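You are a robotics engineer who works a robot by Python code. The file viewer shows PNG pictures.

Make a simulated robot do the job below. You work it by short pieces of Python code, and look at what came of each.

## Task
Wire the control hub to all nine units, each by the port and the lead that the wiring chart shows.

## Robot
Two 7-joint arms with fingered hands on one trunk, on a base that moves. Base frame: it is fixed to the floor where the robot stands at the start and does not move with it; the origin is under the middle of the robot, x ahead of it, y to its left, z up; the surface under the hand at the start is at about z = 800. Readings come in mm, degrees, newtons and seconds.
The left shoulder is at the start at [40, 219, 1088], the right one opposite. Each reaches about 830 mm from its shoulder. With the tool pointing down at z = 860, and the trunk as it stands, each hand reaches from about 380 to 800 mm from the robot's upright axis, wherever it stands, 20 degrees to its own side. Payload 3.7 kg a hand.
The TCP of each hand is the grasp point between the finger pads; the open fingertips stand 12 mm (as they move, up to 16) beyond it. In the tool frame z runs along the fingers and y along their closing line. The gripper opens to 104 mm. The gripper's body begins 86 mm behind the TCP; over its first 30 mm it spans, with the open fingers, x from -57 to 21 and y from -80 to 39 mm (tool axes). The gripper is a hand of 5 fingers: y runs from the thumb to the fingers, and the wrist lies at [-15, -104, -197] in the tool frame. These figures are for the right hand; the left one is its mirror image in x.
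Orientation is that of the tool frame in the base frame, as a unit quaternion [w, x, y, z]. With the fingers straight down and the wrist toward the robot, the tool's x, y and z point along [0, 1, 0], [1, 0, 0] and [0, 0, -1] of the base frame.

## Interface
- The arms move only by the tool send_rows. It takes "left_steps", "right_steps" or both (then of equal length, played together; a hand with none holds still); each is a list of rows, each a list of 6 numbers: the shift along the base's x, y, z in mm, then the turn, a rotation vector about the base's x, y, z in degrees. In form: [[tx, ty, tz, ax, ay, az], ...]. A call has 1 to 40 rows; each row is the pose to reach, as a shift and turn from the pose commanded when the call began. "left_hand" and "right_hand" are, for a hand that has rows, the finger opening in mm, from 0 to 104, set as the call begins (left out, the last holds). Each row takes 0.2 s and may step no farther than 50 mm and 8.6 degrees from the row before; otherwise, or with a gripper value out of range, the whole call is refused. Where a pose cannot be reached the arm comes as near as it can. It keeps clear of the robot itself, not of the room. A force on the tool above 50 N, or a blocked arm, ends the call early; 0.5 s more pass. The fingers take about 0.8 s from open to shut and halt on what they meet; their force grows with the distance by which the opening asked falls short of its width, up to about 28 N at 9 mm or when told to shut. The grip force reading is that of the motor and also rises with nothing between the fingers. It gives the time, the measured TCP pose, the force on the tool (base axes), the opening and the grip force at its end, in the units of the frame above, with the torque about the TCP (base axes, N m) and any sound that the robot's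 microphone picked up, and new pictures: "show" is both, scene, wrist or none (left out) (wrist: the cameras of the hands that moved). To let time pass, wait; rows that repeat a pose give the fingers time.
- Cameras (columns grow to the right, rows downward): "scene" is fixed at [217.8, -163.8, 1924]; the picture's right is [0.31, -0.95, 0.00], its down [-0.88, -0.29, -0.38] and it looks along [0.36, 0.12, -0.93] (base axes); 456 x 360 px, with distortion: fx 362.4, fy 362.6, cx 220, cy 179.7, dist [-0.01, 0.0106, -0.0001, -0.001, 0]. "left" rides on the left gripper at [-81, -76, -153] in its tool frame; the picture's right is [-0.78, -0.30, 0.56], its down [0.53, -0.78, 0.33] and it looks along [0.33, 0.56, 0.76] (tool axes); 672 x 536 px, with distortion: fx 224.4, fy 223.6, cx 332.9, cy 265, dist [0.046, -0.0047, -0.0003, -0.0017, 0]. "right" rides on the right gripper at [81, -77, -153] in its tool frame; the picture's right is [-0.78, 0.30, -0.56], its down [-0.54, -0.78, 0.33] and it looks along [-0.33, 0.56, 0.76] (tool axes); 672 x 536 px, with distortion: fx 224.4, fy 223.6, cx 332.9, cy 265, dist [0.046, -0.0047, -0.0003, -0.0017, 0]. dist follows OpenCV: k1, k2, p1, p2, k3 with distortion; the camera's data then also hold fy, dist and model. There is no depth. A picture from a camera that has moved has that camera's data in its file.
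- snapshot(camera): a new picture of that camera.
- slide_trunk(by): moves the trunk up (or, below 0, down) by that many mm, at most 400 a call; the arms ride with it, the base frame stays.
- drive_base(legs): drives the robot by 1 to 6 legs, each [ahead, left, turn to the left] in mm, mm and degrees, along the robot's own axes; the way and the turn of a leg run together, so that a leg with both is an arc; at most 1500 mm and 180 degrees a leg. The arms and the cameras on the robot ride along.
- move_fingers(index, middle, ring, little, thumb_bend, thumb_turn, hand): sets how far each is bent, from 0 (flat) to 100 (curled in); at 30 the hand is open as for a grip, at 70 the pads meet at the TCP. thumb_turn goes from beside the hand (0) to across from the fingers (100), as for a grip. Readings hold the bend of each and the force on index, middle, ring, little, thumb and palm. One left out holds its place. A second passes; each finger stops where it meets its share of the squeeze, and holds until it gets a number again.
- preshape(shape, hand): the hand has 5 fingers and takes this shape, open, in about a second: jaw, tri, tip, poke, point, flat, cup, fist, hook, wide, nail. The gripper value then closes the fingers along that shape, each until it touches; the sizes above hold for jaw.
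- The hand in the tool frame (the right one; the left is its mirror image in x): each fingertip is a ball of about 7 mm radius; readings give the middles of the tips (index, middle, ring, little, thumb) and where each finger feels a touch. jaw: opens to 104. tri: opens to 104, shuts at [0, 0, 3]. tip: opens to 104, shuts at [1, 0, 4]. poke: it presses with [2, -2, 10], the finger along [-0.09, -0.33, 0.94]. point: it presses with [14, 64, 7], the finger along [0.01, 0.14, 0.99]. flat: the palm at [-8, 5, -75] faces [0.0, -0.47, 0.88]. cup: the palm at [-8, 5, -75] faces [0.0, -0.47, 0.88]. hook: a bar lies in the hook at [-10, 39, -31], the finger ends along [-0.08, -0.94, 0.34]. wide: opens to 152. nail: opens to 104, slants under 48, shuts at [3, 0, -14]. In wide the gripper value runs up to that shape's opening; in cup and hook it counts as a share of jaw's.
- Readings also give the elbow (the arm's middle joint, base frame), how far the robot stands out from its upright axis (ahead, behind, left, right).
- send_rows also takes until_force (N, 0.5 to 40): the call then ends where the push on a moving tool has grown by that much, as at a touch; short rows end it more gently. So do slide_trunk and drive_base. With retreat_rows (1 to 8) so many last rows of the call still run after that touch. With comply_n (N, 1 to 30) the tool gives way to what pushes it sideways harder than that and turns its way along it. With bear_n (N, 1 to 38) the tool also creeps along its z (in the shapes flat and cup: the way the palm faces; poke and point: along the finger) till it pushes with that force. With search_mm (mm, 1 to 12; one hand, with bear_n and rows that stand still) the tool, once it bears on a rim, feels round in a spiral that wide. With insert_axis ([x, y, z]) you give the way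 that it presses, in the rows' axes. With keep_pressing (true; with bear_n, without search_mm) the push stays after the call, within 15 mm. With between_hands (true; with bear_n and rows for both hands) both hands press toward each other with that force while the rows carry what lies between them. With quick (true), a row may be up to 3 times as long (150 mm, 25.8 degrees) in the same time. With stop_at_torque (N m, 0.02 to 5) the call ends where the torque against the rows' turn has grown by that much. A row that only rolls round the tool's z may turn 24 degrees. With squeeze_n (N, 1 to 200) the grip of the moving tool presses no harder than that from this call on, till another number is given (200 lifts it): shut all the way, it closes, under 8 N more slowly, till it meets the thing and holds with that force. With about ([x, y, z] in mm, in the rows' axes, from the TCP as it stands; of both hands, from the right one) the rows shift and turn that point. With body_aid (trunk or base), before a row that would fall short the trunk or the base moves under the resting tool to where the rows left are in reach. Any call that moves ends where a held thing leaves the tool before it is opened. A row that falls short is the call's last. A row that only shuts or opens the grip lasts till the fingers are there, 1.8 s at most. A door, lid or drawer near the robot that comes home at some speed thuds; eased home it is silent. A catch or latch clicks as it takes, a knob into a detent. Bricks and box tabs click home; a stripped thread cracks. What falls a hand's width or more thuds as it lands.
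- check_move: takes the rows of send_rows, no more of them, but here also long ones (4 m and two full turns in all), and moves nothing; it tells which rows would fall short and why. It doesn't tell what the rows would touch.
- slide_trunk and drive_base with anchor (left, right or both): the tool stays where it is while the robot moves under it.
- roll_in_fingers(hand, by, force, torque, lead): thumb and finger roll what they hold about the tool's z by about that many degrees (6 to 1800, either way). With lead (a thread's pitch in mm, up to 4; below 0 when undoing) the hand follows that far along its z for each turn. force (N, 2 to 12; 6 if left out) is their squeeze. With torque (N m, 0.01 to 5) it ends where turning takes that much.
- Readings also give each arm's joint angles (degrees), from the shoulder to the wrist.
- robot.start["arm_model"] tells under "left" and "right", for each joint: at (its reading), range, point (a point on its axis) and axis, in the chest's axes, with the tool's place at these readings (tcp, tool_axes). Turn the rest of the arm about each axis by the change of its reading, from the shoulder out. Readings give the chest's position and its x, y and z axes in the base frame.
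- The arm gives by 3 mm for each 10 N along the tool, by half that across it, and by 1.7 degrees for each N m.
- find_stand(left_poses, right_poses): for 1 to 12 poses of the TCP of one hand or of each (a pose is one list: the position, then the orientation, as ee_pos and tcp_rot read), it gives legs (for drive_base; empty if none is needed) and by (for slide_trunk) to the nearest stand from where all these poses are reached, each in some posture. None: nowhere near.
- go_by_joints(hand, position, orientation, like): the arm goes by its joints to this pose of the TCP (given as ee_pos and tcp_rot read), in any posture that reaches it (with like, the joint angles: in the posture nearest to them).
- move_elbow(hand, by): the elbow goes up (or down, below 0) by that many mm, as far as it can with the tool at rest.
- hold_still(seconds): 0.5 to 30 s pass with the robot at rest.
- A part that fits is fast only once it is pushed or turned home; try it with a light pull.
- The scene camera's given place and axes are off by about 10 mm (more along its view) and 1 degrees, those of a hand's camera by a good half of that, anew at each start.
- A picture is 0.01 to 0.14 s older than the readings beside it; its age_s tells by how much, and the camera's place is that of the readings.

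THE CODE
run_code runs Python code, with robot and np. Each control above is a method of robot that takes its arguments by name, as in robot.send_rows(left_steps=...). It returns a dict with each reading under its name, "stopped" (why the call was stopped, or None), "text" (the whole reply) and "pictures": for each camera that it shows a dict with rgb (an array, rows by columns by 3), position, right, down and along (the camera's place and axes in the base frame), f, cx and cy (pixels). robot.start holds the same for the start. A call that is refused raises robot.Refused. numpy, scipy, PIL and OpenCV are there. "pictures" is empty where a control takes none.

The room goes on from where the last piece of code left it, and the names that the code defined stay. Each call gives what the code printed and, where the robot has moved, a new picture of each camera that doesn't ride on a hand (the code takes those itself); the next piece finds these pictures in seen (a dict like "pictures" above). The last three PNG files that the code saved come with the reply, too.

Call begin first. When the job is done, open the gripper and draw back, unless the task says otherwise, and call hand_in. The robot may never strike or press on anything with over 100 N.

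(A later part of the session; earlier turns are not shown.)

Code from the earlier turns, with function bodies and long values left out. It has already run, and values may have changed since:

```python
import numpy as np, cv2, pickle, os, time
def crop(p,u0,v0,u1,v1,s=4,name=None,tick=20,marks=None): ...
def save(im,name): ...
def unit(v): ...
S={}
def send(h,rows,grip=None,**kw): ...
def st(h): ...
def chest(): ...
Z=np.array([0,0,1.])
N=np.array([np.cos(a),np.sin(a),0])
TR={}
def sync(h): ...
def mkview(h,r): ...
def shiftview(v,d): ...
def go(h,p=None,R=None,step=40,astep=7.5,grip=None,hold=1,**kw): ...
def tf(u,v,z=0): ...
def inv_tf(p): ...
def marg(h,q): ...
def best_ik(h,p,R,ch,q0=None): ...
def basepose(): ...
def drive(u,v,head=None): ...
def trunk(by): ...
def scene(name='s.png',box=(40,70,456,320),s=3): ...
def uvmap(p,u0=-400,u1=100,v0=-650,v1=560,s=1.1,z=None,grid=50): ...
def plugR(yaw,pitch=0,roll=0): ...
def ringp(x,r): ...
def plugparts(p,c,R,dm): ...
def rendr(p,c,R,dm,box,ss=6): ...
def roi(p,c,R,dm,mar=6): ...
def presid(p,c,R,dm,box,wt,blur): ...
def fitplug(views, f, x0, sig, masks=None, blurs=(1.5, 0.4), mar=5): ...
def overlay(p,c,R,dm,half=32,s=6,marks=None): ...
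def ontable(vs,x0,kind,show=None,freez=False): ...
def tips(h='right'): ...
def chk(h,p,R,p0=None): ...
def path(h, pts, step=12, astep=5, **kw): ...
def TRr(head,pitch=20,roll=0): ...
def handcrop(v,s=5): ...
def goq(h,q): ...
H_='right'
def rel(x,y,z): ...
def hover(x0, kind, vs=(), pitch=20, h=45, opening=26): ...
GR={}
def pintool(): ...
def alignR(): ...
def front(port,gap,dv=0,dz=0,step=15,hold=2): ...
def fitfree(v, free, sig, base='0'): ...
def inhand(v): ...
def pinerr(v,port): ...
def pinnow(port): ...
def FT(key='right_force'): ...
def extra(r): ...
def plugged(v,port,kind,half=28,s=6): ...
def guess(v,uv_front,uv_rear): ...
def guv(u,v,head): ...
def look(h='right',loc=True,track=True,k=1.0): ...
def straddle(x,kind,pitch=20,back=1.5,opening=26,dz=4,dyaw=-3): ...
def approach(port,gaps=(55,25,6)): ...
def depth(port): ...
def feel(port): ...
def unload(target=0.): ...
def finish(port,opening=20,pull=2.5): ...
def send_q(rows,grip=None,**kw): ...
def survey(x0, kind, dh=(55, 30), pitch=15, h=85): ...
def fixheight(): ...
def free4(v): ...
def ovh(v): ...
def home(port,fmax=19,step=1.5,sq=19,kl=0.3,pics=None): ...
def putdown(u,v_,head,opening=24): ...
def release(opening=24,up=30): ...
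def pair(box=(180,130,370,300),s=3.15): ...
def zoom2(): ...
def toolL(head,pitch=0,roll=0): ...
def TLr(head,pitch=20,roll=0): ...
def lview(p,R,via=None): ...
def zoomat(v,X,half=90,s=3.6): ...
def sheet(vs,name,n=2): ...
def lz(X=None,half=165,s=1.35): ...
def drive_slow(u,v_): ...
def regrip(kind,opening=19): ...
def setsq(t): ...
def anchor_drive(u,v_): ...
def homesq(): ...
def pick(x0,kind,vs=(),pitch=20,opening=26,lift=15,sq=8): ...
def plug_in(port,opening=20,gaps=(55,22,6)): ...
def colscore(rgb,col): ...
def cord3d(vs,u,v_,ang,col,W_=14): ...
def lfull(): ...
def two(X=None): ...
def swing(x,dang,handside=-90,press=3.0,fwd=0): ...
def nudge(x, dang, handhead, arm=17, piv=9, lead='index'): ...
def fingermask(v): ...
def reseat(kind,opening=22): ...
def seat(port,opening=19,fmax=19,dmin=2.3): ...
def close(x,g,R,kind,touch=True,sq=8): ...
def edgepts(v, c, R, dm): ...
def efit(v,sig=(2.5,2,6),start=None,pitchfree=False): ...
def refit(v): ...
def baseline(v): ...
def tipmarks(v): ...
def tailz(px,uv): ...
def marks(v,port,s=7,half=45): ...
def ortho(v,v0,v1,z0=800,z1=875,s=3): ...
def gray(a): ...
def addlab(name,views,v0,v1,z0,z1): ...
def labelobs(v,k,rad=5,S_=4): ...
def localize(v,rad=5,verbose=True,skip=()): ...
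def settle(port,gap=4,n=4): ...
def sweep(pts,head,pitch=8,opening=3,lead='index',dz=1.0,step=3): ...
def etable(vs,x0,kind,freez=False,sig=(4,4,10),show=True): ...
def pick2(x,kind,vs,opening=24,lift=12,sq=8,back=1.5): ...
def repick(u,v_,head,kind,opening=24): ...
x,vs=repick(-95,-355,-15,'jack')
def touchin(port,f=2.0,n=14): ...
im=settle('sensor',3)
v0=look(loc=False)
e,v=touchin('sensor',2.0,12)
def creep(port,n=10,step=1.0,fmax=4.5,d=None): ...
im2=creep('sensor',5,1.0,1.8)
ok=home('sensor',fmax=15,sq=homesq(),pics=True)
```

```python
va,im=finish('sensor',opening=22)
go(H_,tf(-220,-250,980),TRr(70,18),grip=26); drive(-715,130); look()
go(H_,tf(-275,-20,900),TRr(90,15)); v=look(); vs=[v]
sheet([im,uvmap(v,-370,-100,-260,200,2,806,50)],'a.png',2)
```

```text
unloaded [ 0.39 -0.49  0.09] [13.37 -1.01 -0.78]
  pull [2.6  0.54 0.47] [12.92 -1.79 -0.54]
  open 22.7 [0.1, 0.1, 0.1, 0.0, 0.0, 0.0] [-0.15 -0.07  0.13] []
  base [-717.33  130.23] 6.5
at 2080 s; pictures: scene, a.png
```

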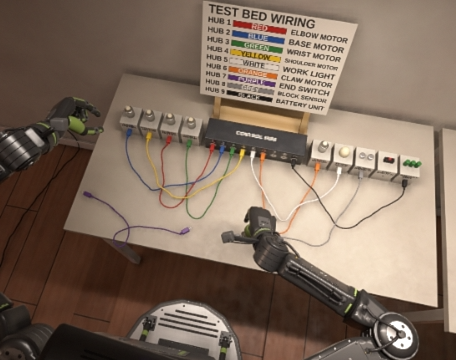

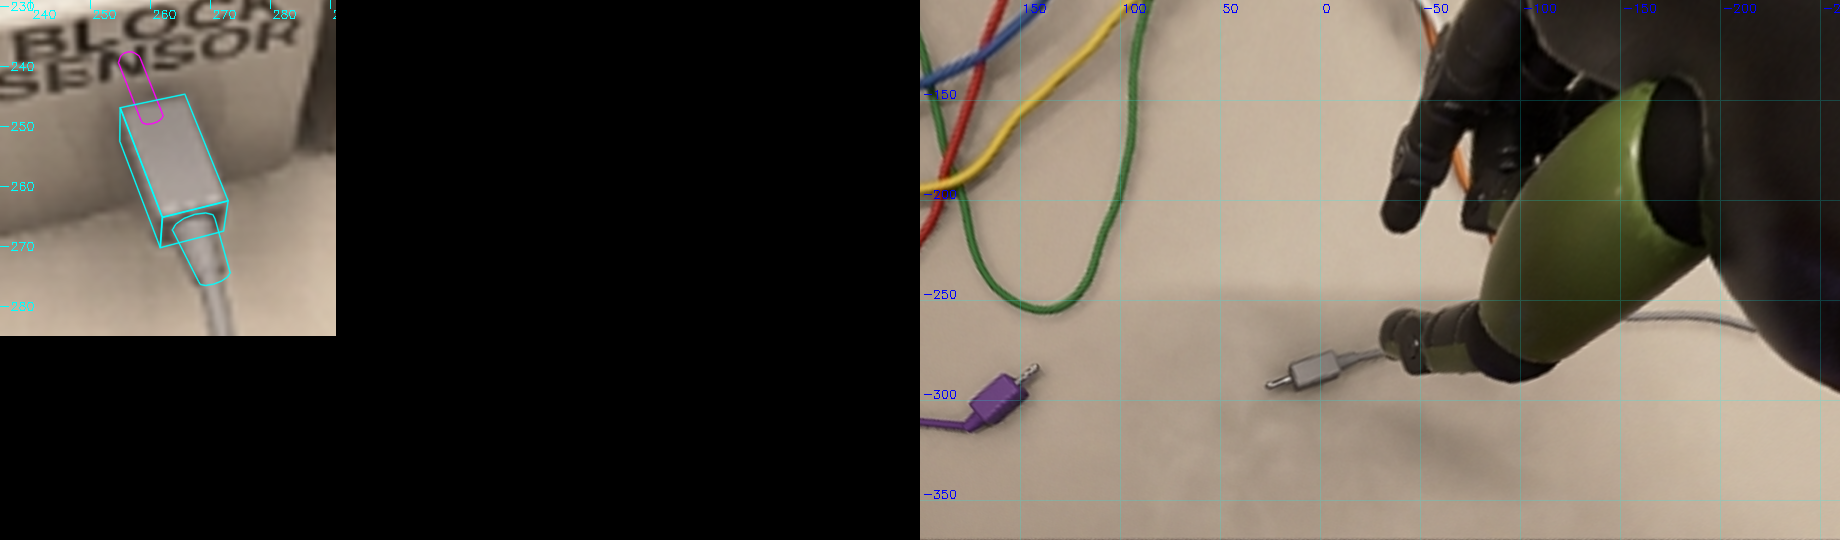

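```python
for hd in (140,65):
    R=TRr(hd,15); go(H_,tf(-285,2,875)-R[:,0]*np.array([1,1,0])*30,R,grip=24); vs.append(look())
x,ims=etable(vs,guv(-285,2,108),'jack'); sheet(ims,'b.png',3)
ok=pick2(x,'jack',vs,back=1.0); print(ok)
if ok:
    path(H_,[(tf(-280,-5,860),TRr(100,20)),(tf(-235,-50,890),TRr(65,20))],step=9,astep=4)
    anchor_drive(-655,170); look()
    path(H_,[(tf(-170,-90,885),TRr(30,20)),(tf(-115,-102,860),TRr(0,20))],step=9,astep=4)
    setsq(8)
    ims=approach('h8',(78,60,22,6)); print('axis',GR['R'][:,0],tips())
    ims.append(settle('h8',3)); sheet(ims,'a.png',5)
```

```text
eplug [-284.54    3.37  805.8 ] 110.1 score 0.53
  eplug [-284.87    3.15  805.8 ] 109.0 score 0.51
  eplug [-285.1    3.1  805.8] 114.2 score 0.54
  touch z 810.7
  squeeze asked 8 got 7.8 7.8
  baseline [-0.79  0.54  1.84] 0.52 c [ 0.53 -0.5   6.92] tips [1.3 9.5 4.5] [ -0.1 -13.1   2.9]
  plug z on table 807.1
  baseline [-0.81  0.62  1.47] 0.57 c [ 0.51 -0.58  6.91] tips [1.3 9.5 4.5] [ -0.1 -13.1   2.9]
True
  base None [-653.49  167.41    0.  ] hand [-235.17  -53.35  889.3 ]
  squeeze asked 8 got 8.2 8.0
  refit [ 0.32 -0.47  0.25] 0.59
  gap 78 pin [-76.8   -1.09  -0.32] F [ 0.1  -0.23 -0.48]
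  refit [ 0.33 -0.45 -0.26] 0.58
  gap 60 pin [-59.32   0.15   0.13] F [ 0.06 -0.31  0.02]
  refit [ 0.   -0.24  0.53] 0.57
  gap 22 pin [-22.92   1.54  -0.54] F [ 0.29  0.22 -0.14]
  gap 6 pin [-5.25 -0.79  0.43] F [-0.07  0.09  0.27]
axis [ 0.94 -0.09  0.34] (array([1.3, 9.5, 4.5]), array([  0.6, -12.6,   2.9]))
  refit [ 0.3  -0.43  0.32] 0.58
  settle 0.26 [-5.61 -1.03 -1.4 ]
at 2110 s; pictures: scene, b.png, p.png, a.png
```

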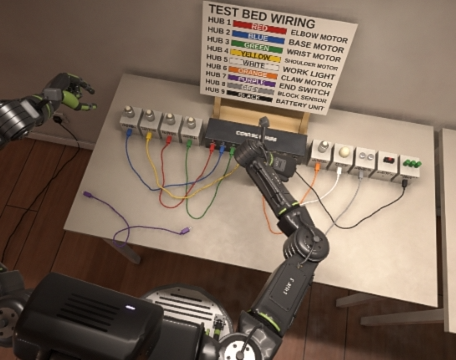

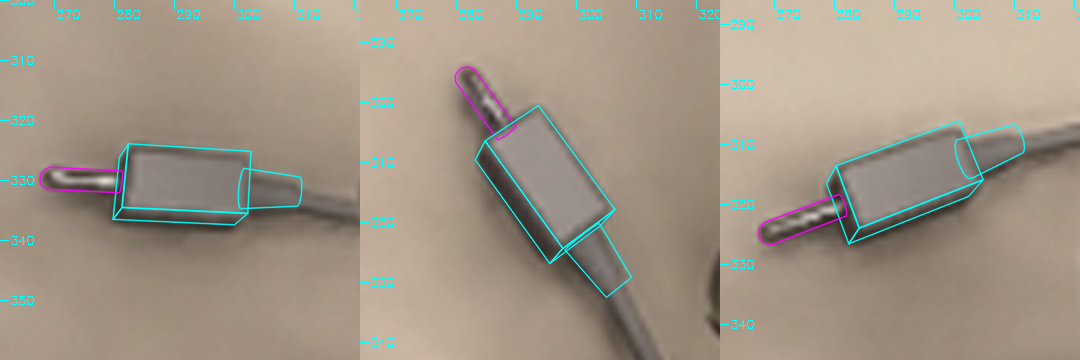

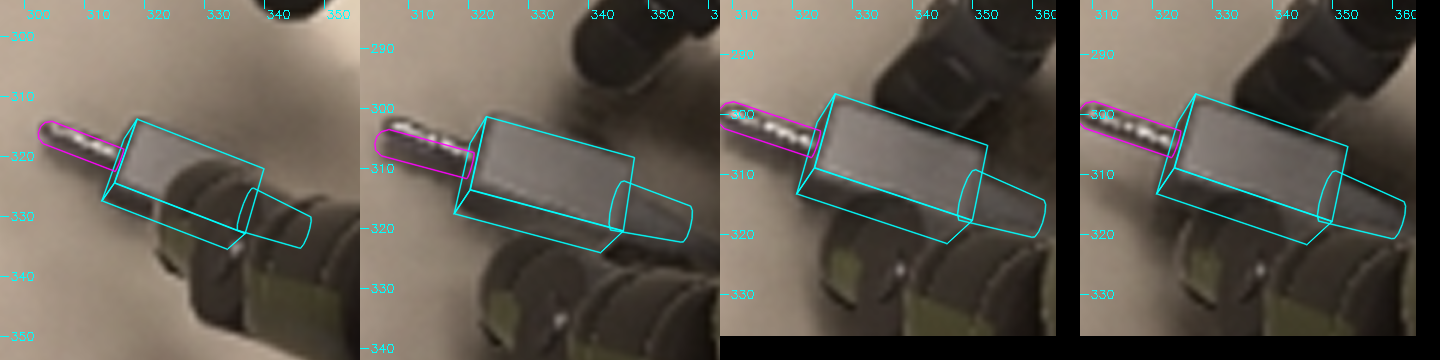

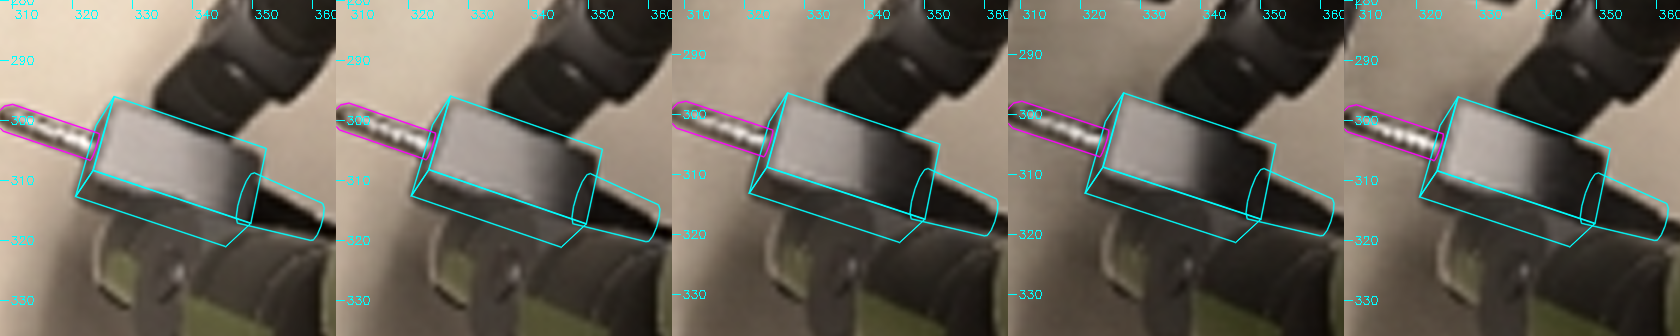

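```python
im2=creep('h8',9,1.0,2.2); sheet(im2[1:],'a.png',4)
```

```text
creep -4.2:0.1(-0.3,0.1|-0.7,8) -2.1:-0.3(0.0,-0.2|-0.7,8) -2.1:0.2(-0.3,-0.3|-0.7,8) 0.1:-0.4(0.4,-0.3|-0.7,8) 0.9:0.2(0.3,-0.7|-0.5,8) 2.7:0.2(-0.2,-0.3|-0.5,8) 3.0:1.4(-0.9,0.1|-0.1,8) 2.9:1.4(-0.4,-0.4|-0.1,8) 4.5:2.4(-0.7,-0.1|-1.2,9)
at 2117 s; pictures: scene, a.png
```

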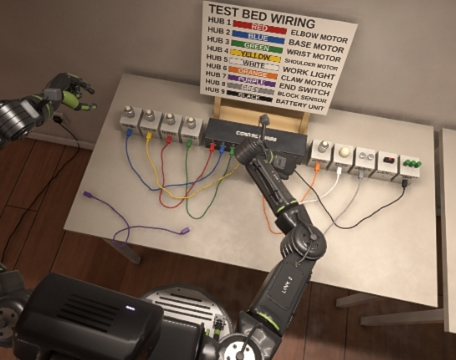

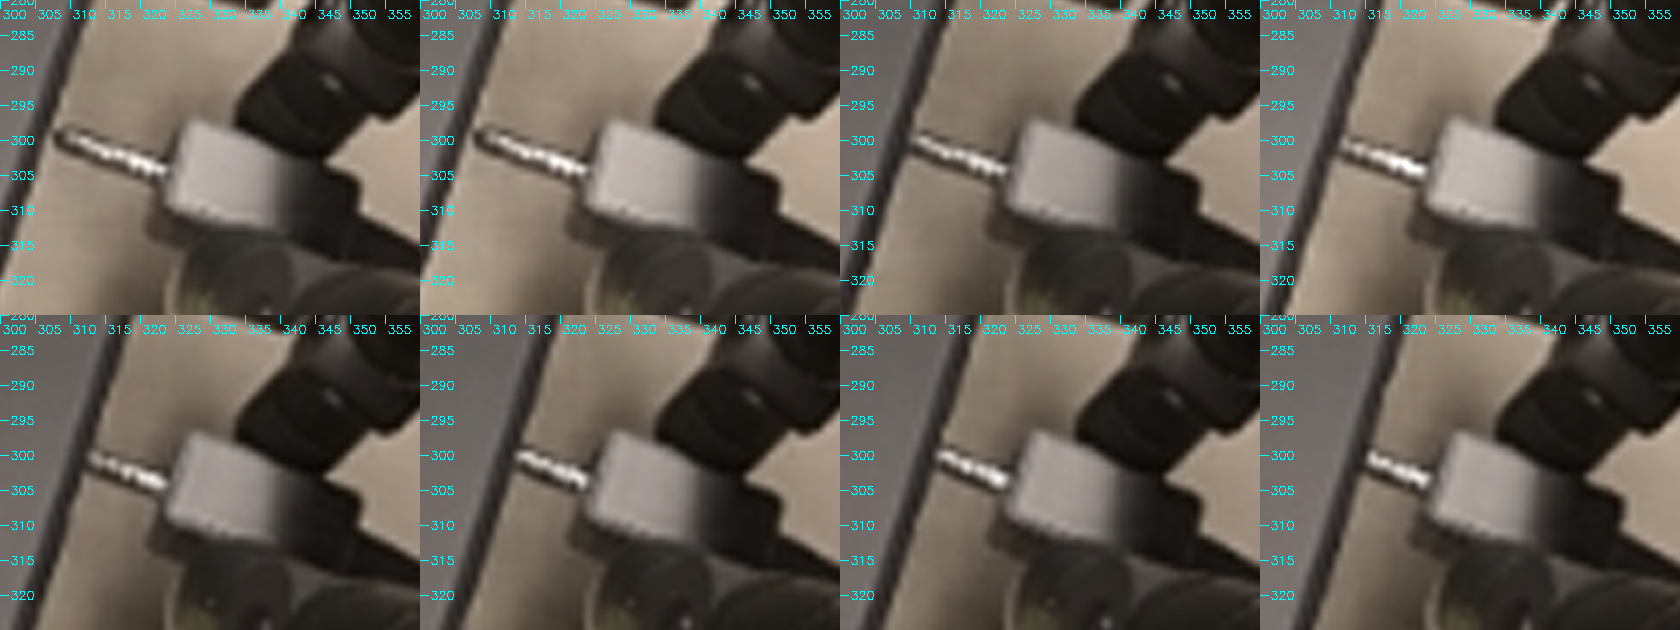

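```python
ok=home('h8',fmax=16,sq=homesq(),pics=True); print(ok)
if ok:
    va,im=finish('h8',opening=19); save(im,'a.png')
```

```text
home 4.3:3.6(-1.3,0.4|-1.3) 6.1:3.0(-1.2,0.1|-1.3) 7.7:3.6(-1.7,0.3|-1.3) 7.8:5.0(-1.0,-0.1|-1.3) 9.2:6.7(-1.5,-0.1|-1.3) 10.6:8.6(-1.7,0.1|-1.4) 11.0:9.9(-2.8,0.1|-2.1) 14.8:8.8(-2.6,0.4|-1.3)['heard: snap'] 15.4:9.7(-2.9,-1.1|-1.2) 15.3:12.8(-2.6,0.1|-0.5) | lat [-0.98 -0.35]
True
  unloaded [-1.51 -0.71  0.35] [13.66 -0.49 -0.12]
  pull [ 2.74 -0.66  0.27] [12.37 -1.51 -0.42]
  open 19.7 [0.0, 0.0, 0.1, 0.0, 0.0, 0.1] [-0.51 -0.08 -0.46] []
at 2140 s; pictures: scene, h.png, a.png
```

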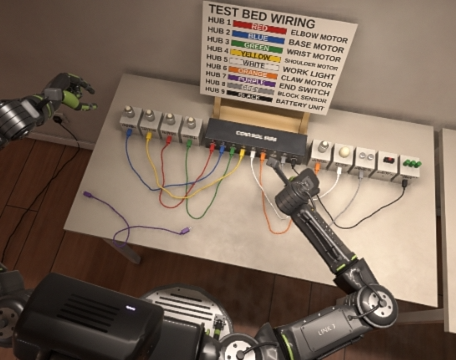

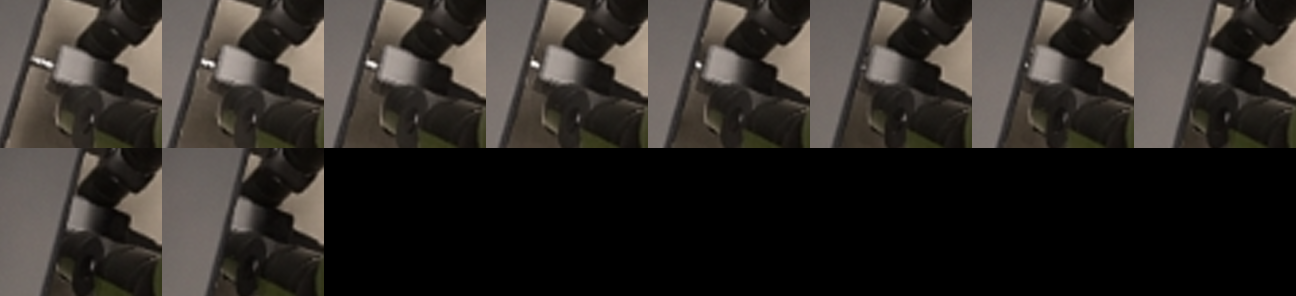

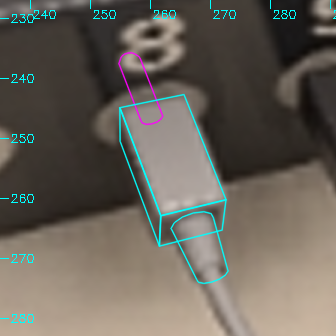

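```python
go(H_,tf(-220,0,1000),TRr(70,18),grip=26); drive(-720,400); drive(-720,600); look()
vs=[]
for hd in (110,45):
    R=TRr(hd,15); go(H_,tf(-247,503,885)-R[:,0]*np.array([1,1,0])*35,R,grip=24); vs.append(look())
st('right')
x,ims=etable(vs,guv(-247,503,78),'jack'); sheet(ims,'b.png',3)
save(uvmap(vs[0],-420,-100,100,560,2,806,50),'a.png')
```

```text
base [-718.99  399.06] 6.2
  base [-722.38  595.62] 6.5
right t 2150.5 pos [451.5, 360.1, 885.9] q [-0.057, 0.894, 0.43, 0.117] F [0.0, 0.1, -0.5] w 24.0 gf 0.1 ff [0.0, 0.1, 0.0, 0.0, 0.1, 0.0] J [66.3, 34.0, -77.8, 124.0, 33.6, -111.7, 125.8]
  eplug [-245.47  500.9   805.8 ] 78.0 score 0.59
at 2150 s; pictures: scene, b.png, a.png
```

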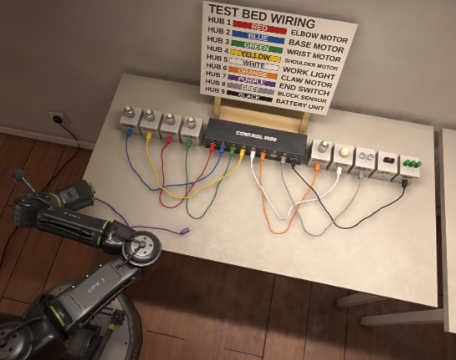

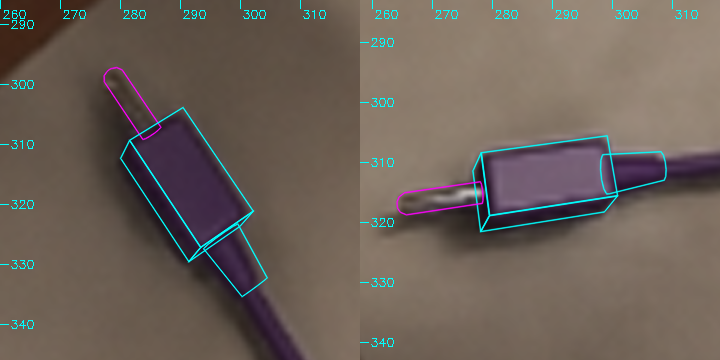

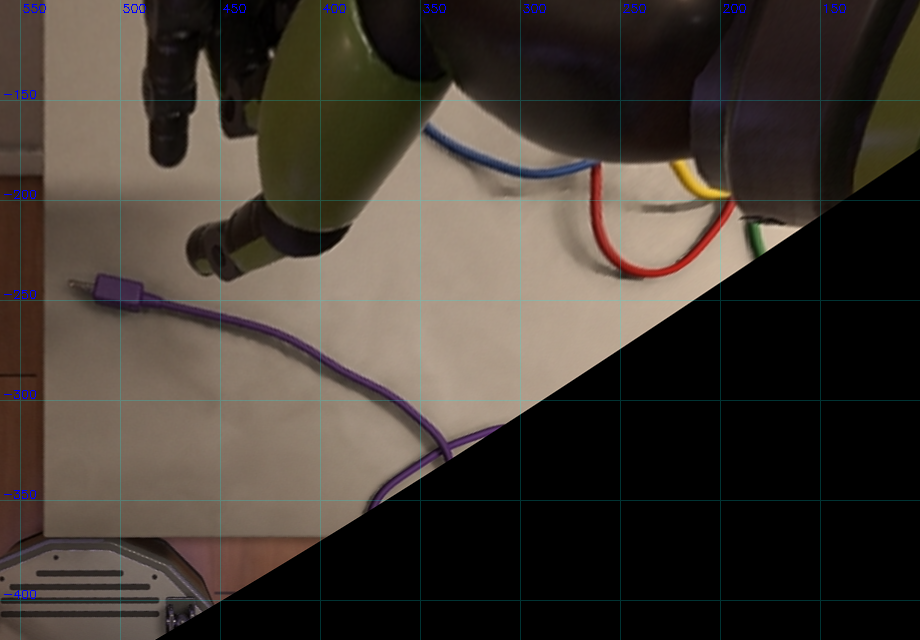

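```python
ok=pick2(x,'jack',vs,back=1.0,sq=10); print(ok)
if ok:
    ok=path(H_,[(tf(-245,470,900),TRr(78,25)),(tf(-245,410,1000),TRr(75,35)),(tf(-250,360,1100),TRr(68,50))],step=10,astep=3.5)
    s1=robot.snapshot(camera='scene')['pictures']['scene']; v=look(); st('right')
    sheet([crop(s1,40,130,240,290,4,tick=0),v['rgb']],'a.png',2); print(ok,S['right_finger forces'])
```

```text
eplug [-245.25  500.59  805.8 ] 78.5 score 0.54
  eplug [-244.77  500.12  805.8 ] 77.8 score 0.5
  touch z 810.6
  squeeze asked 25.31645569620253 got 10.5 10.4
  baseline [-0.05  0.35  2.23] 0.5 c [ 1.24 -0.35  7.18] tips [2.7 9.  4.6] [ -0.4 -12.3   2.9]
  plug z on table 806.9
  baseline [-1.56  0.35  4.88] 0.51 c [-0.18 -0.27  6.66] tips [2.7 9.  4.6] [ -0.4 -12.3   2.9]
True
right t 2168.7 pos [486.2, 245.5, 1101.2] q [-0.258, 0.72, 0.55, 0.336] F [0.9, -0.9, 0.3] w 8.5 gf 11.2 ff [10.1, 0.0, 0.0, 0.0, 10.1, 0.0] J [74.3, 81.8, -56.0, 125.7, 76.0, -51.1, 89.4]
True [10.1, 0.0, 0.0, 0.0, 10.1, 0.0]
at 2169 s; pictures: scene, p.png, a.png
```

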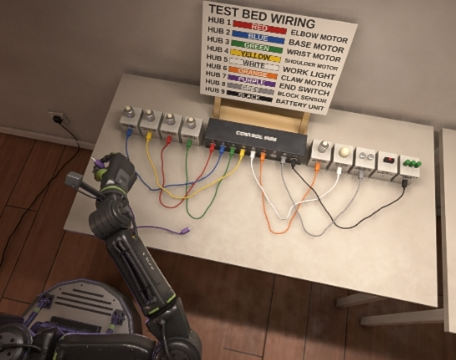

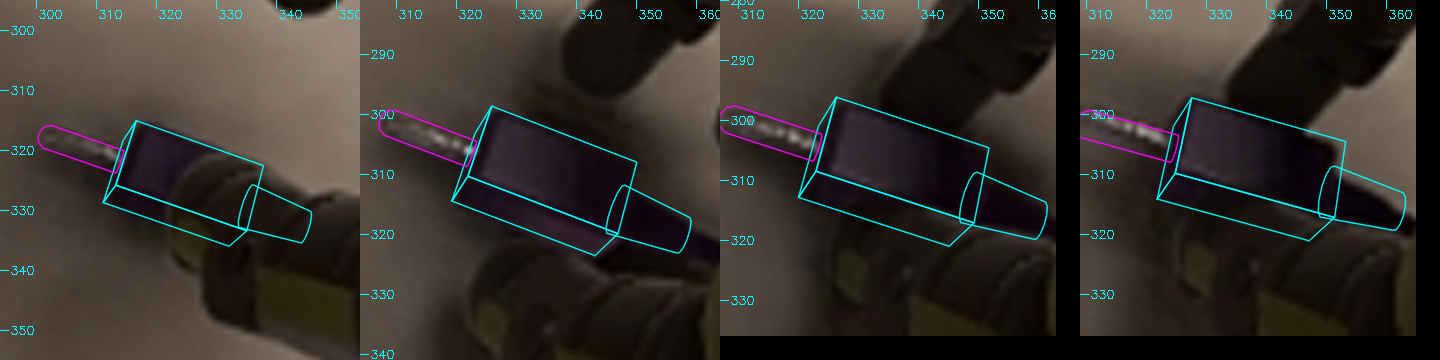

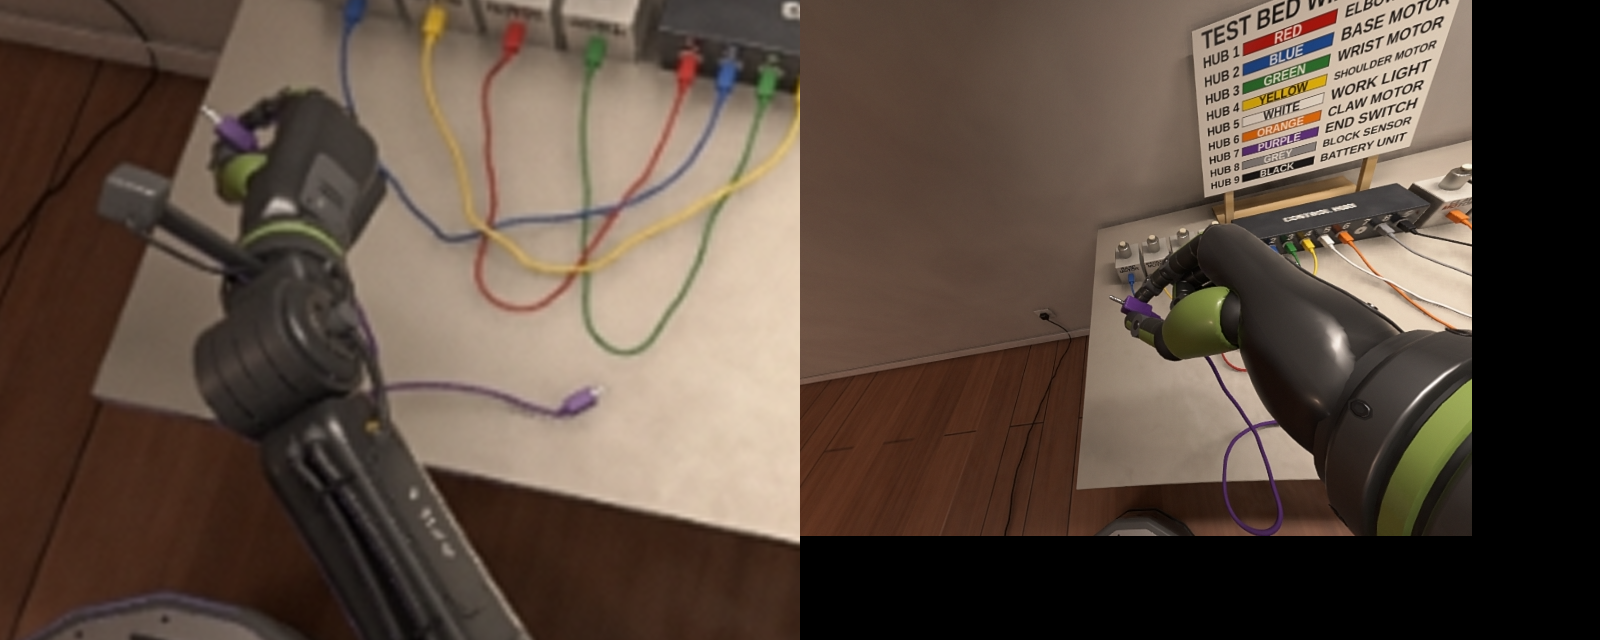

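```python
anchor_drive(-742,570); R=TRr(50,90)
ok=path(H_,[(tf(-258,330,1200),TRr(62,62)),(tf(-266,305,1310),TRr(55,78)),(tf(-275,295,1415),R)],step=8,astep=3.5)
robot.hold_still(seconds=2); s1=robot.snapshot(camera='scene')['pictures']['scene']; print(ok); st('right')
sheet([crop(s1,0,100,240,290,4,tick=0)],'a.png',2)
```

```text
base None [-740.96  572.18    0.  ] hand [-249.88  360.1  1101.1 ]
True
right t 2180.9 pos [472.0, 179.3, 1414.1] q [-0.333, 0.624, 0.333, 0.624] F [-0.2, -0.1, 0.0] w 8.9 gf 11.4 ff [10.5, 0.0, 0.1, 0.1, 10.5, 0.0] J [99.9, 69.2, -41.2, 112.4, 69.0, -64.7, 123.0]
at 2184 s; pictures: scene, a.png
```

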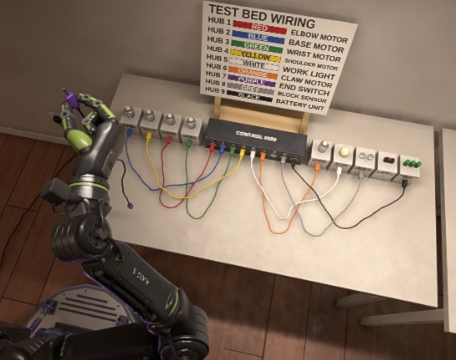

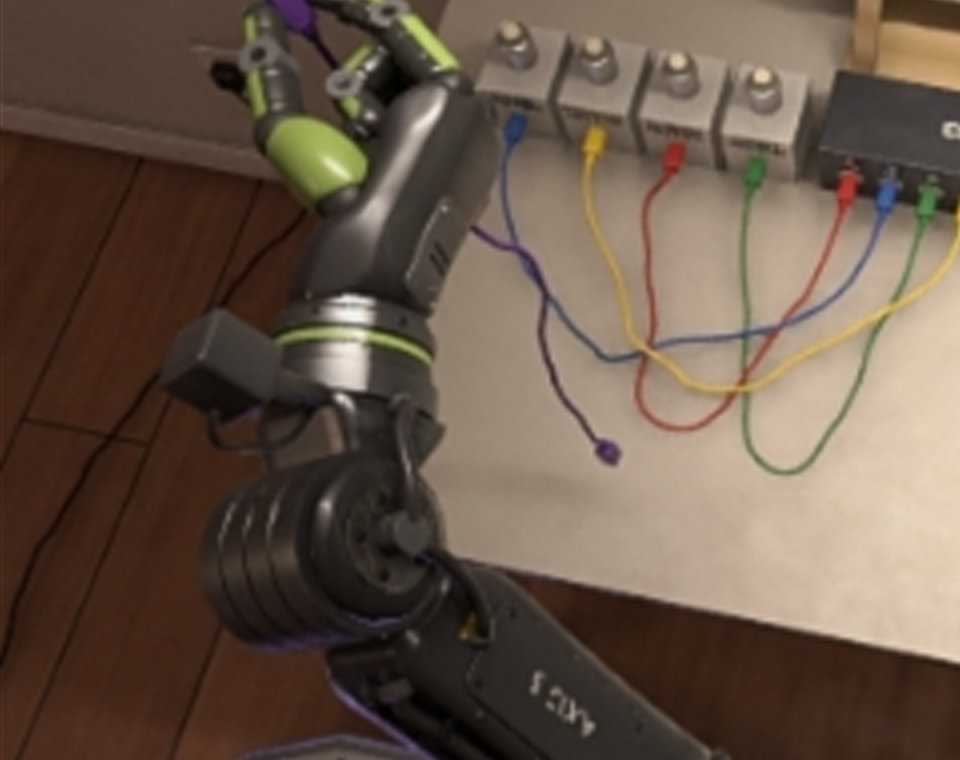

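```python
drive_slow(-750,300); sync('right'); print(inv_tf(TR[H_][0]))
p0=tf(-305,35,0); d=unit(tf(-100,-425,0)-p0)
ok=path(H_,[(p0+Z*1412,R)],step=5); robot.hold_still(seconds=10)
s0=robot.snapshot(camera='scene')['pictures']['scene']
path(H_,[(p0+Z*1380,R),(p0+d*8+Z*1355,R)],step=5); robot.hold_still(seconds=1)
s1=robot.snapshot(camera='scene')['pictures']['scene']
path(H_,[(p0+d*55+Z*1322,R),(p0+d*130+Z*1255,TRr(45,80))],step=7,astep=3); robot.hold_still(seconds=1)
s2=robot.snapshot(camera='scene')['pictures']['scene']
sheet([crop(s,160,130,360,290,3,tick=0) for s in (s0,s1,s2)],'a.png',3); st('right')
```

```text
None [-751.86  291.19    0.  ] [-282.68   14.39 1414.3 ]
[-282.68   14.39 1414.3 ]
right t 2216.2 pos [534.5, -195.6, 1256.2] q [-0.279, 0.689, 0.332, 0.58] F [-0.3, 0.2, 0.4] w 9.1 gf 11.8 ff [10.5, 0.0, 0.0, 0.0, 10.5, 0.1] J [76.1, 93.5, -48.1, 115.8, 73.0, -36.9, 112.1]
at 2217 s; pictures: scene, a.png
```

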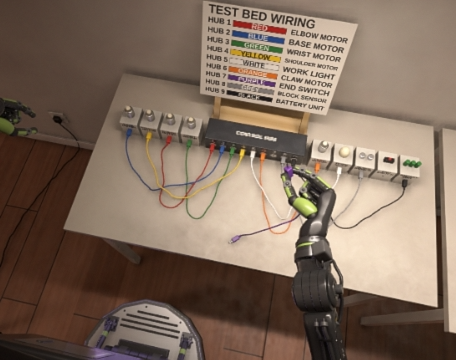

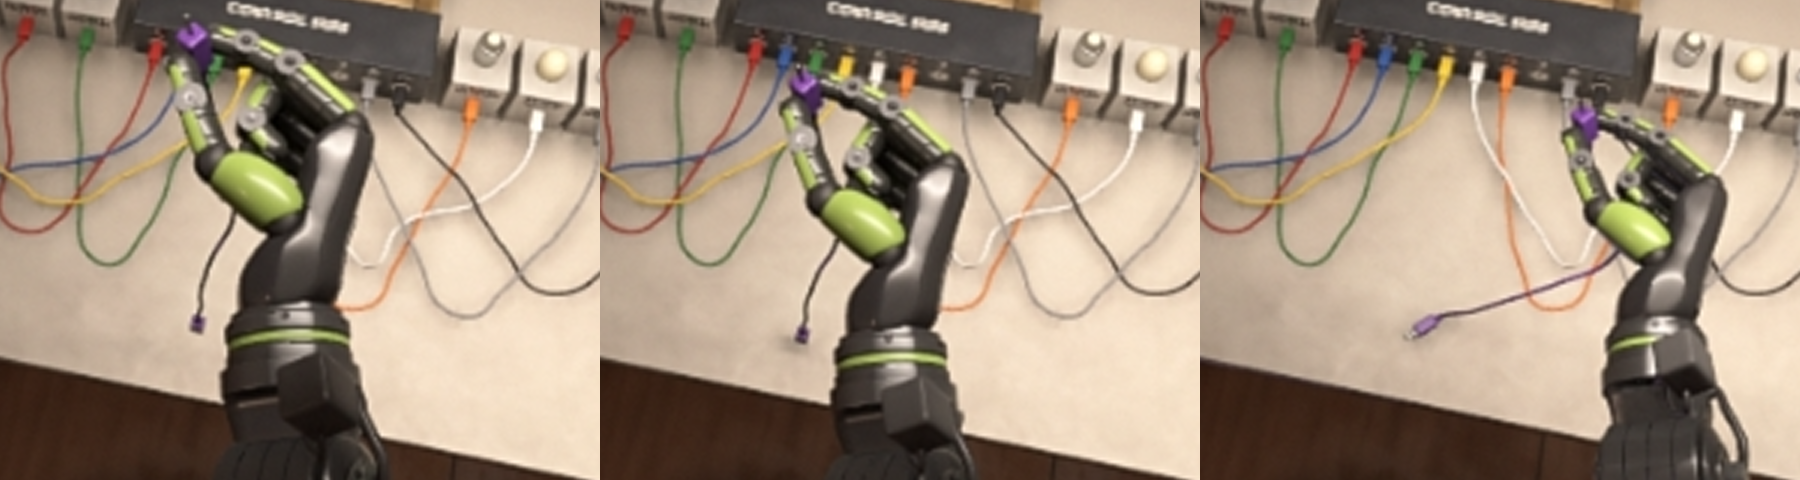

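```python
path(H_,[(tf(-215,-175,1160),TRr(40,62))],step=10,astep=3.5)
anchor_drive(-660,-70); look()
path(H_,[(tf(-165,-280,1045),TRr(20,40)),(tf(-115,-365,935),TRr(0,25)),(tf(-70,-405,862),TRr(-15,20))],step=10,astep=3.5)
v=look(); save(v['rgb'],'b.png'); print(S['right_width'],tips())
x,vs=repick(-64,-408,-18,'jack')
```

```text
base None [-656.42  -72.91    0.  ] hand [-214.98 -172.52 1159.3 ]
8.7 (array([ 2.1, 10.2,  3.9]), array([  1.8, -11.8,   3.4]))
  put z 808.7784052949618
  eplug [ -62.99 -408.64  805.8 ] -33.4 score 0.64
at 2252 s; pictures: scene, b.png, a.png
```

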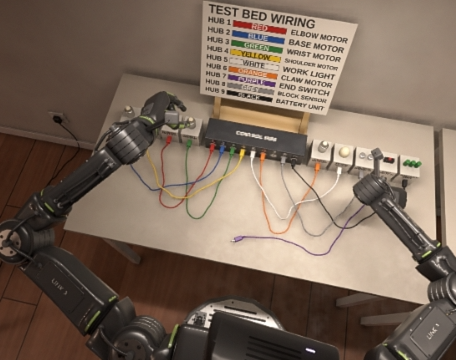

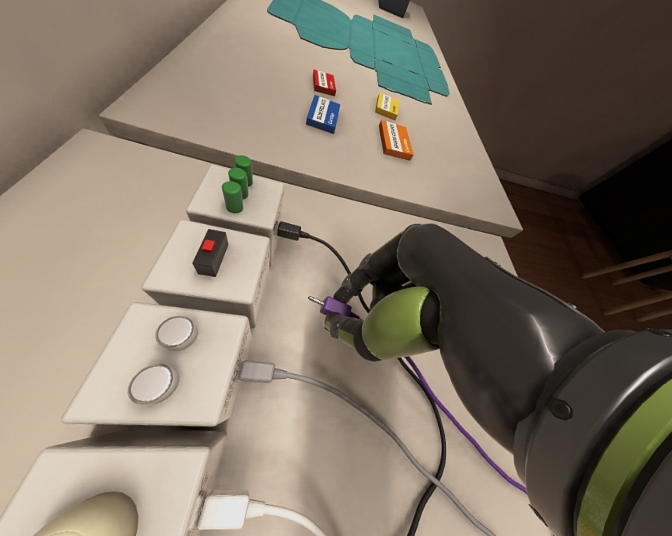

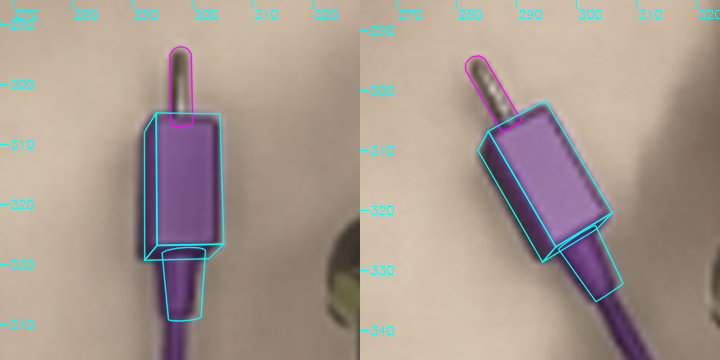

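```python
anchor_drive(-655,-5); look()
ok=pick2(x,'jack',vs,back=1.0,opening=22); print(ok)
if ok:
    path(H_,[(tf(-75,-412,838),TRr(-20,20)),(tf(-100,-425,844),TRr(0,20))],step=6,astep=4); setsq(8); VERB=True
    ims=approach('switch',(76,60,22,6)); VERB=False; print('axis',GR['R'][:,0],tips())
    ims.append(settle('switch',3)); sheet(ims,'a.png',5)
```

```text
base None [-653.91  -11.4     0.  ] hand [ -91.73 -409.66  871.6 ]
  eplug [ -63.2  -408.42  805.8 ] -33.7 score 0.57
  eplug [ -65.12 -407.86  805.8 ] -34.4 score 0.53
  touch z 809.9
  squeeze asked 16.0 got 6.6 6.6
  baseline [-1.32 -1.08 -1.69] 0.51 c [0.11 1.15 6.77] tips [ 0.7 11.5  3.4] [  1.1 -11.9   3.3]
  plug z on table 806.2
  baseline [-1.41 -0.79 -1.45] 0.57 c [0.02 0.86 6.73] tips [ 0.7 11.5  3.4] [  1.1 -11.9   3.3]
True
  squeeze asked 16.0 got 6.5 6.5
  localize ['switch', 'Lbattery', 'Lswitch', 'Lsensor'] d [ 1.44  0.41  0.37 -0.01 -0.02  0.02] res 0.13 0.3
  refit [-0.    0.06  0.72] 0.59
  gap 76 pin [-75.13   0.2   -1.07] F [-0.16 -0.23 -0.08]
  localize ['Lswitch', 'Lsensor'] d [ 2.1  -0.04 -0.44  0.   -0.01 -0.  ] res 0.02 0.02
  refit [-0.14 -0.06  1.11] 0.59
  gap 60 pin [-60.12  -0.81  -0.17] F [ 0.14  0.07 -0.04]
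  localize: too few []
  refit [0.14 0.06 0.95] 0.6
  gap 22 pin [-22.15   0.29   0.41] F [-0.01 -0.07 -0.25]
  localize: too few []
  gap 6 pin [-6.37 -0.15  0.3 ] F [ 0.8   0.2  -0.28]
axis [ 0.94 -0.04  0.34] (array([ 0.1, 10.7,  3.9]), array([ -0.8, -12.4,   2.9]))
  refit [ 1.52 -0.16 -1.27] 0.58
  settle 1.2 [-0.96 -0.61  0.84]
  refit [ 1.49 -0.14 -1.41] 0.57
  settle 0.05 [-3.89  0.64 -0.9 ]
at 2275 s; pictures: scene, p.png, a.png
```

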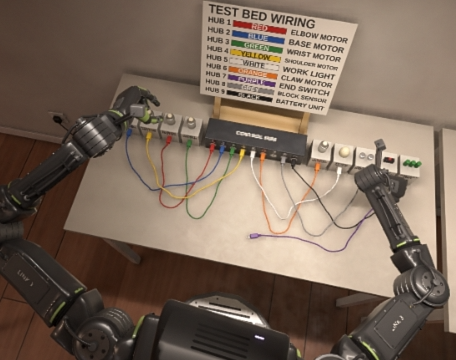

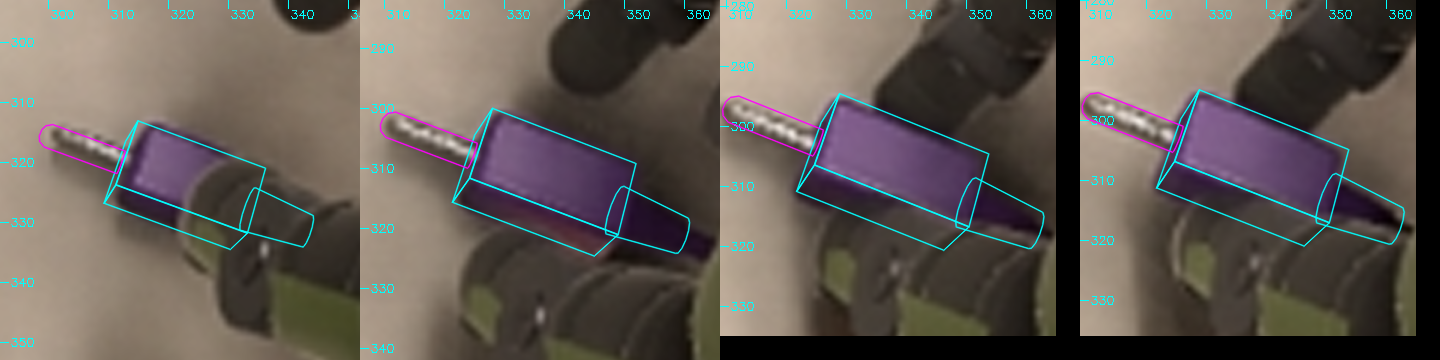

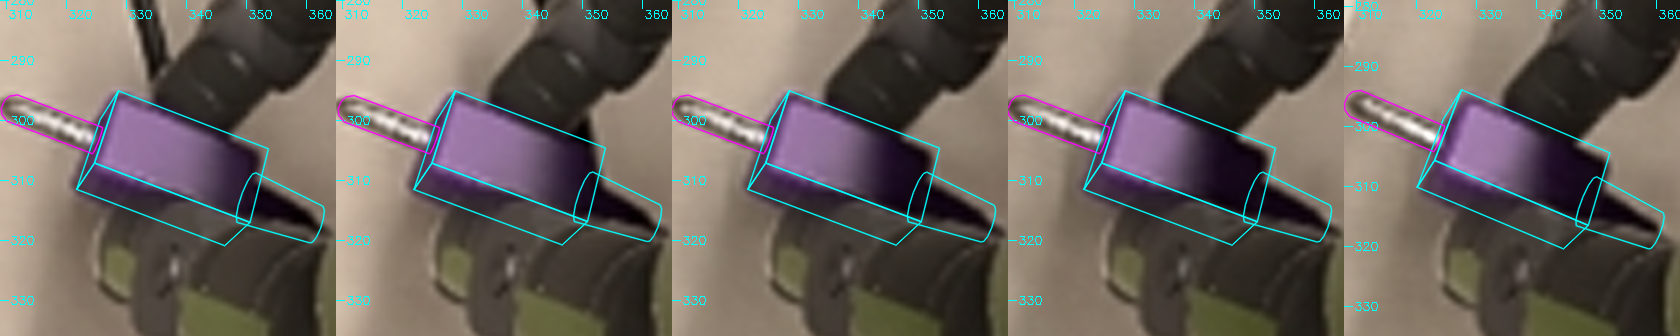

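```python
im2=creep('switch',10,1.0,2.0); sheet(im2[-8:],'a.png',4)
```

```text
creep -1.9:0.2(0.2,0.2|-0.5,7) -0.7:-0.1(0.1,0.1|-0.5,7) -0.2:0.1(0.1,-0.5|-0.5,7) 1.0:0.3(0.1,0.1|-0.5,7) 3.0:0.6(-0.5,0.1|-0.9,8) 3.4:0.6(-0.8,-0.0|-0.1,8) 3.5:1.5(-1.2,-0.5|-0.7,9) 3.5:2.1(-1.7,0.1|-0.9,15)
at 2282 s; pictures: scene, a.png
```

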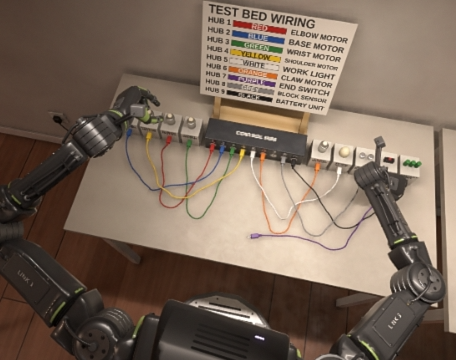

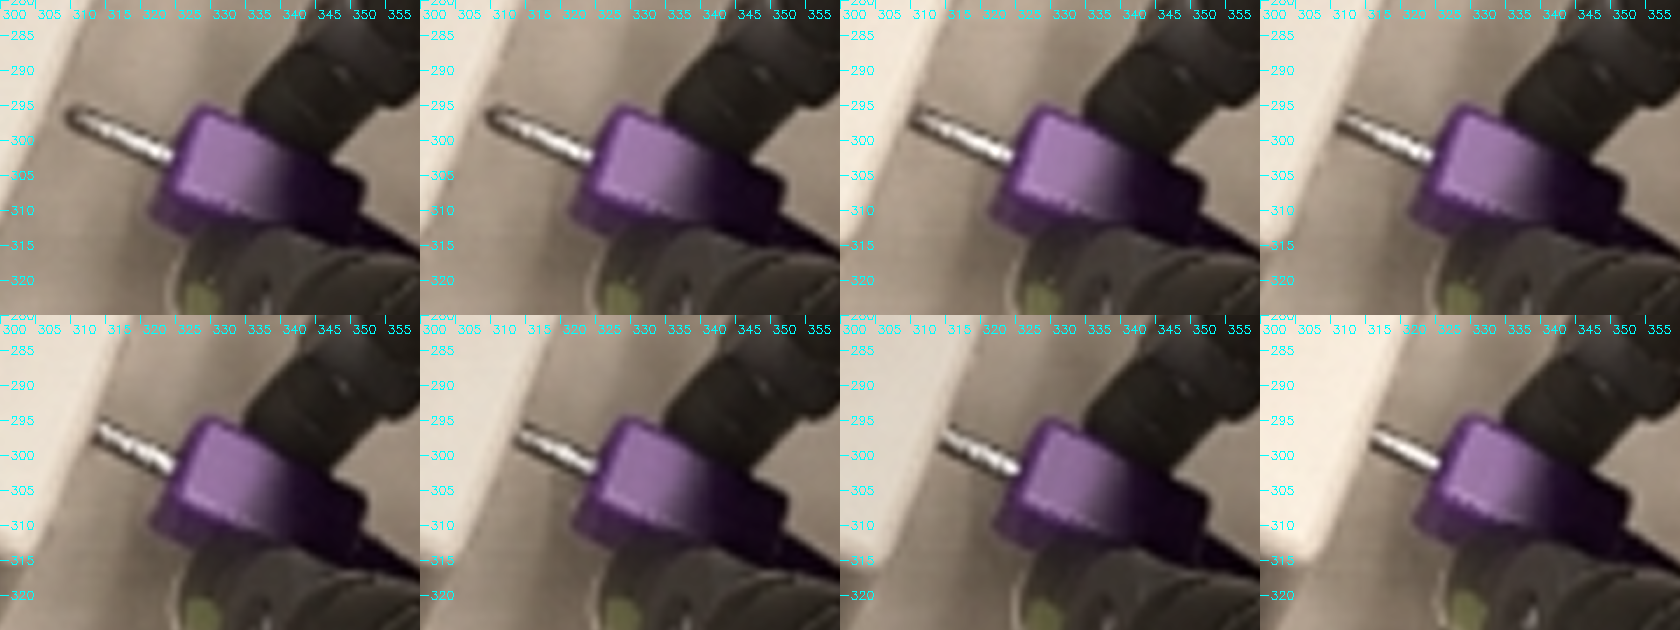

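```python
ok=home('switch',fmax=16,sq=homesq(),pics=True); print(ok)
if ok:
    va,im=finish('switch',opening=22); save(im,'a.png')
```

```text
home 6.0:2.9(-1.5,-0.2|-2.0) 6.9:2.8(-0.5,0.1|-1.4) 8.0:3.5(-1.8,0.2|-0.7) 8.4:4.4(-1.5,0.3|-0.7) 9.4:6.0(-0.8,0.4|-1.9) 9.8:8.2(-1.2,0.8|-0.9) 11.3:10.5(-2.0,1.4|-0.9) 13.5:8.9(-3.3,0.9|-0.9) 14.5:8.9(-3.4,1.2|-0.9)['heard: snap'] 15.8:10.7(-2.3,1.2|-0.9) 16.3:13.2(-2.0,2.6|-2.7) | lat [-0.09 -1.04]
True
  unloaded [ 0.44 -0.99  0.52] [12.79 -1.43 -1.09]
  pull [ 2.09 -0.17 -0.18] [12.3  -0.78 -1.24]
  open 23.5 [0.0, 0.0, 0.0, 0.0, 0.0, 0.0] [0.35 0.34 0.52] []
at 2311 s; pictures: scene, h.png, a.png
```

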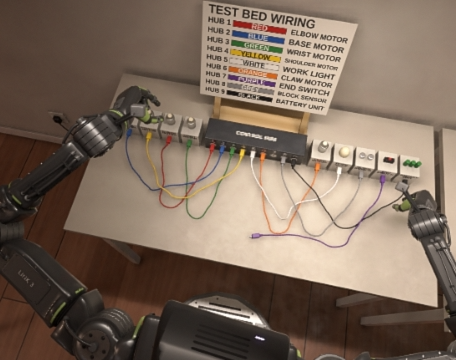

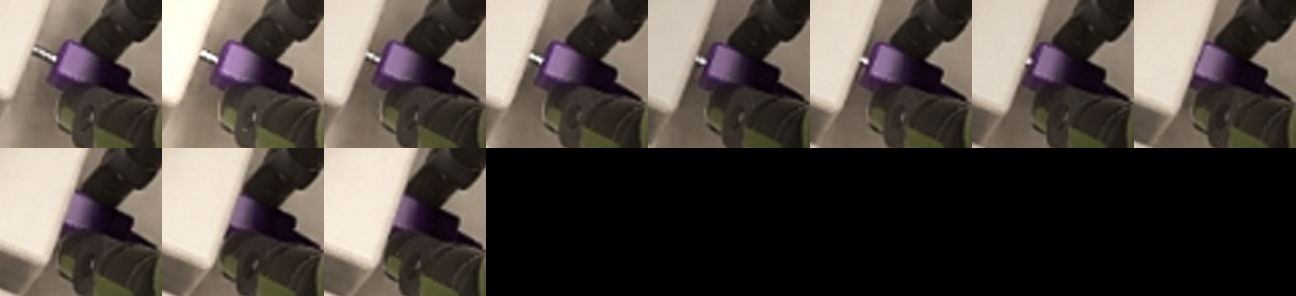

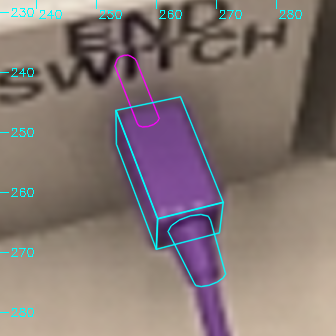

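```python
go(H_,tf(-220,-330,990),TRr(70,18),grip=26); drive(-705,70); look()
go(H_,tf(-265,-90,900),TRr(90,15)); v=look(); vs=[v]
go(H_,tf(-250,-85,890),TRr(130,15)); v=look(); vs.append(v)
sheet([uvmap(p,-370,-150,-200,60,3,806,50) for p in vs],'a.png',2)
```

```text
base [-707.89   76.31] 6.9
at 2318 s; pictures: scene, a.png
```

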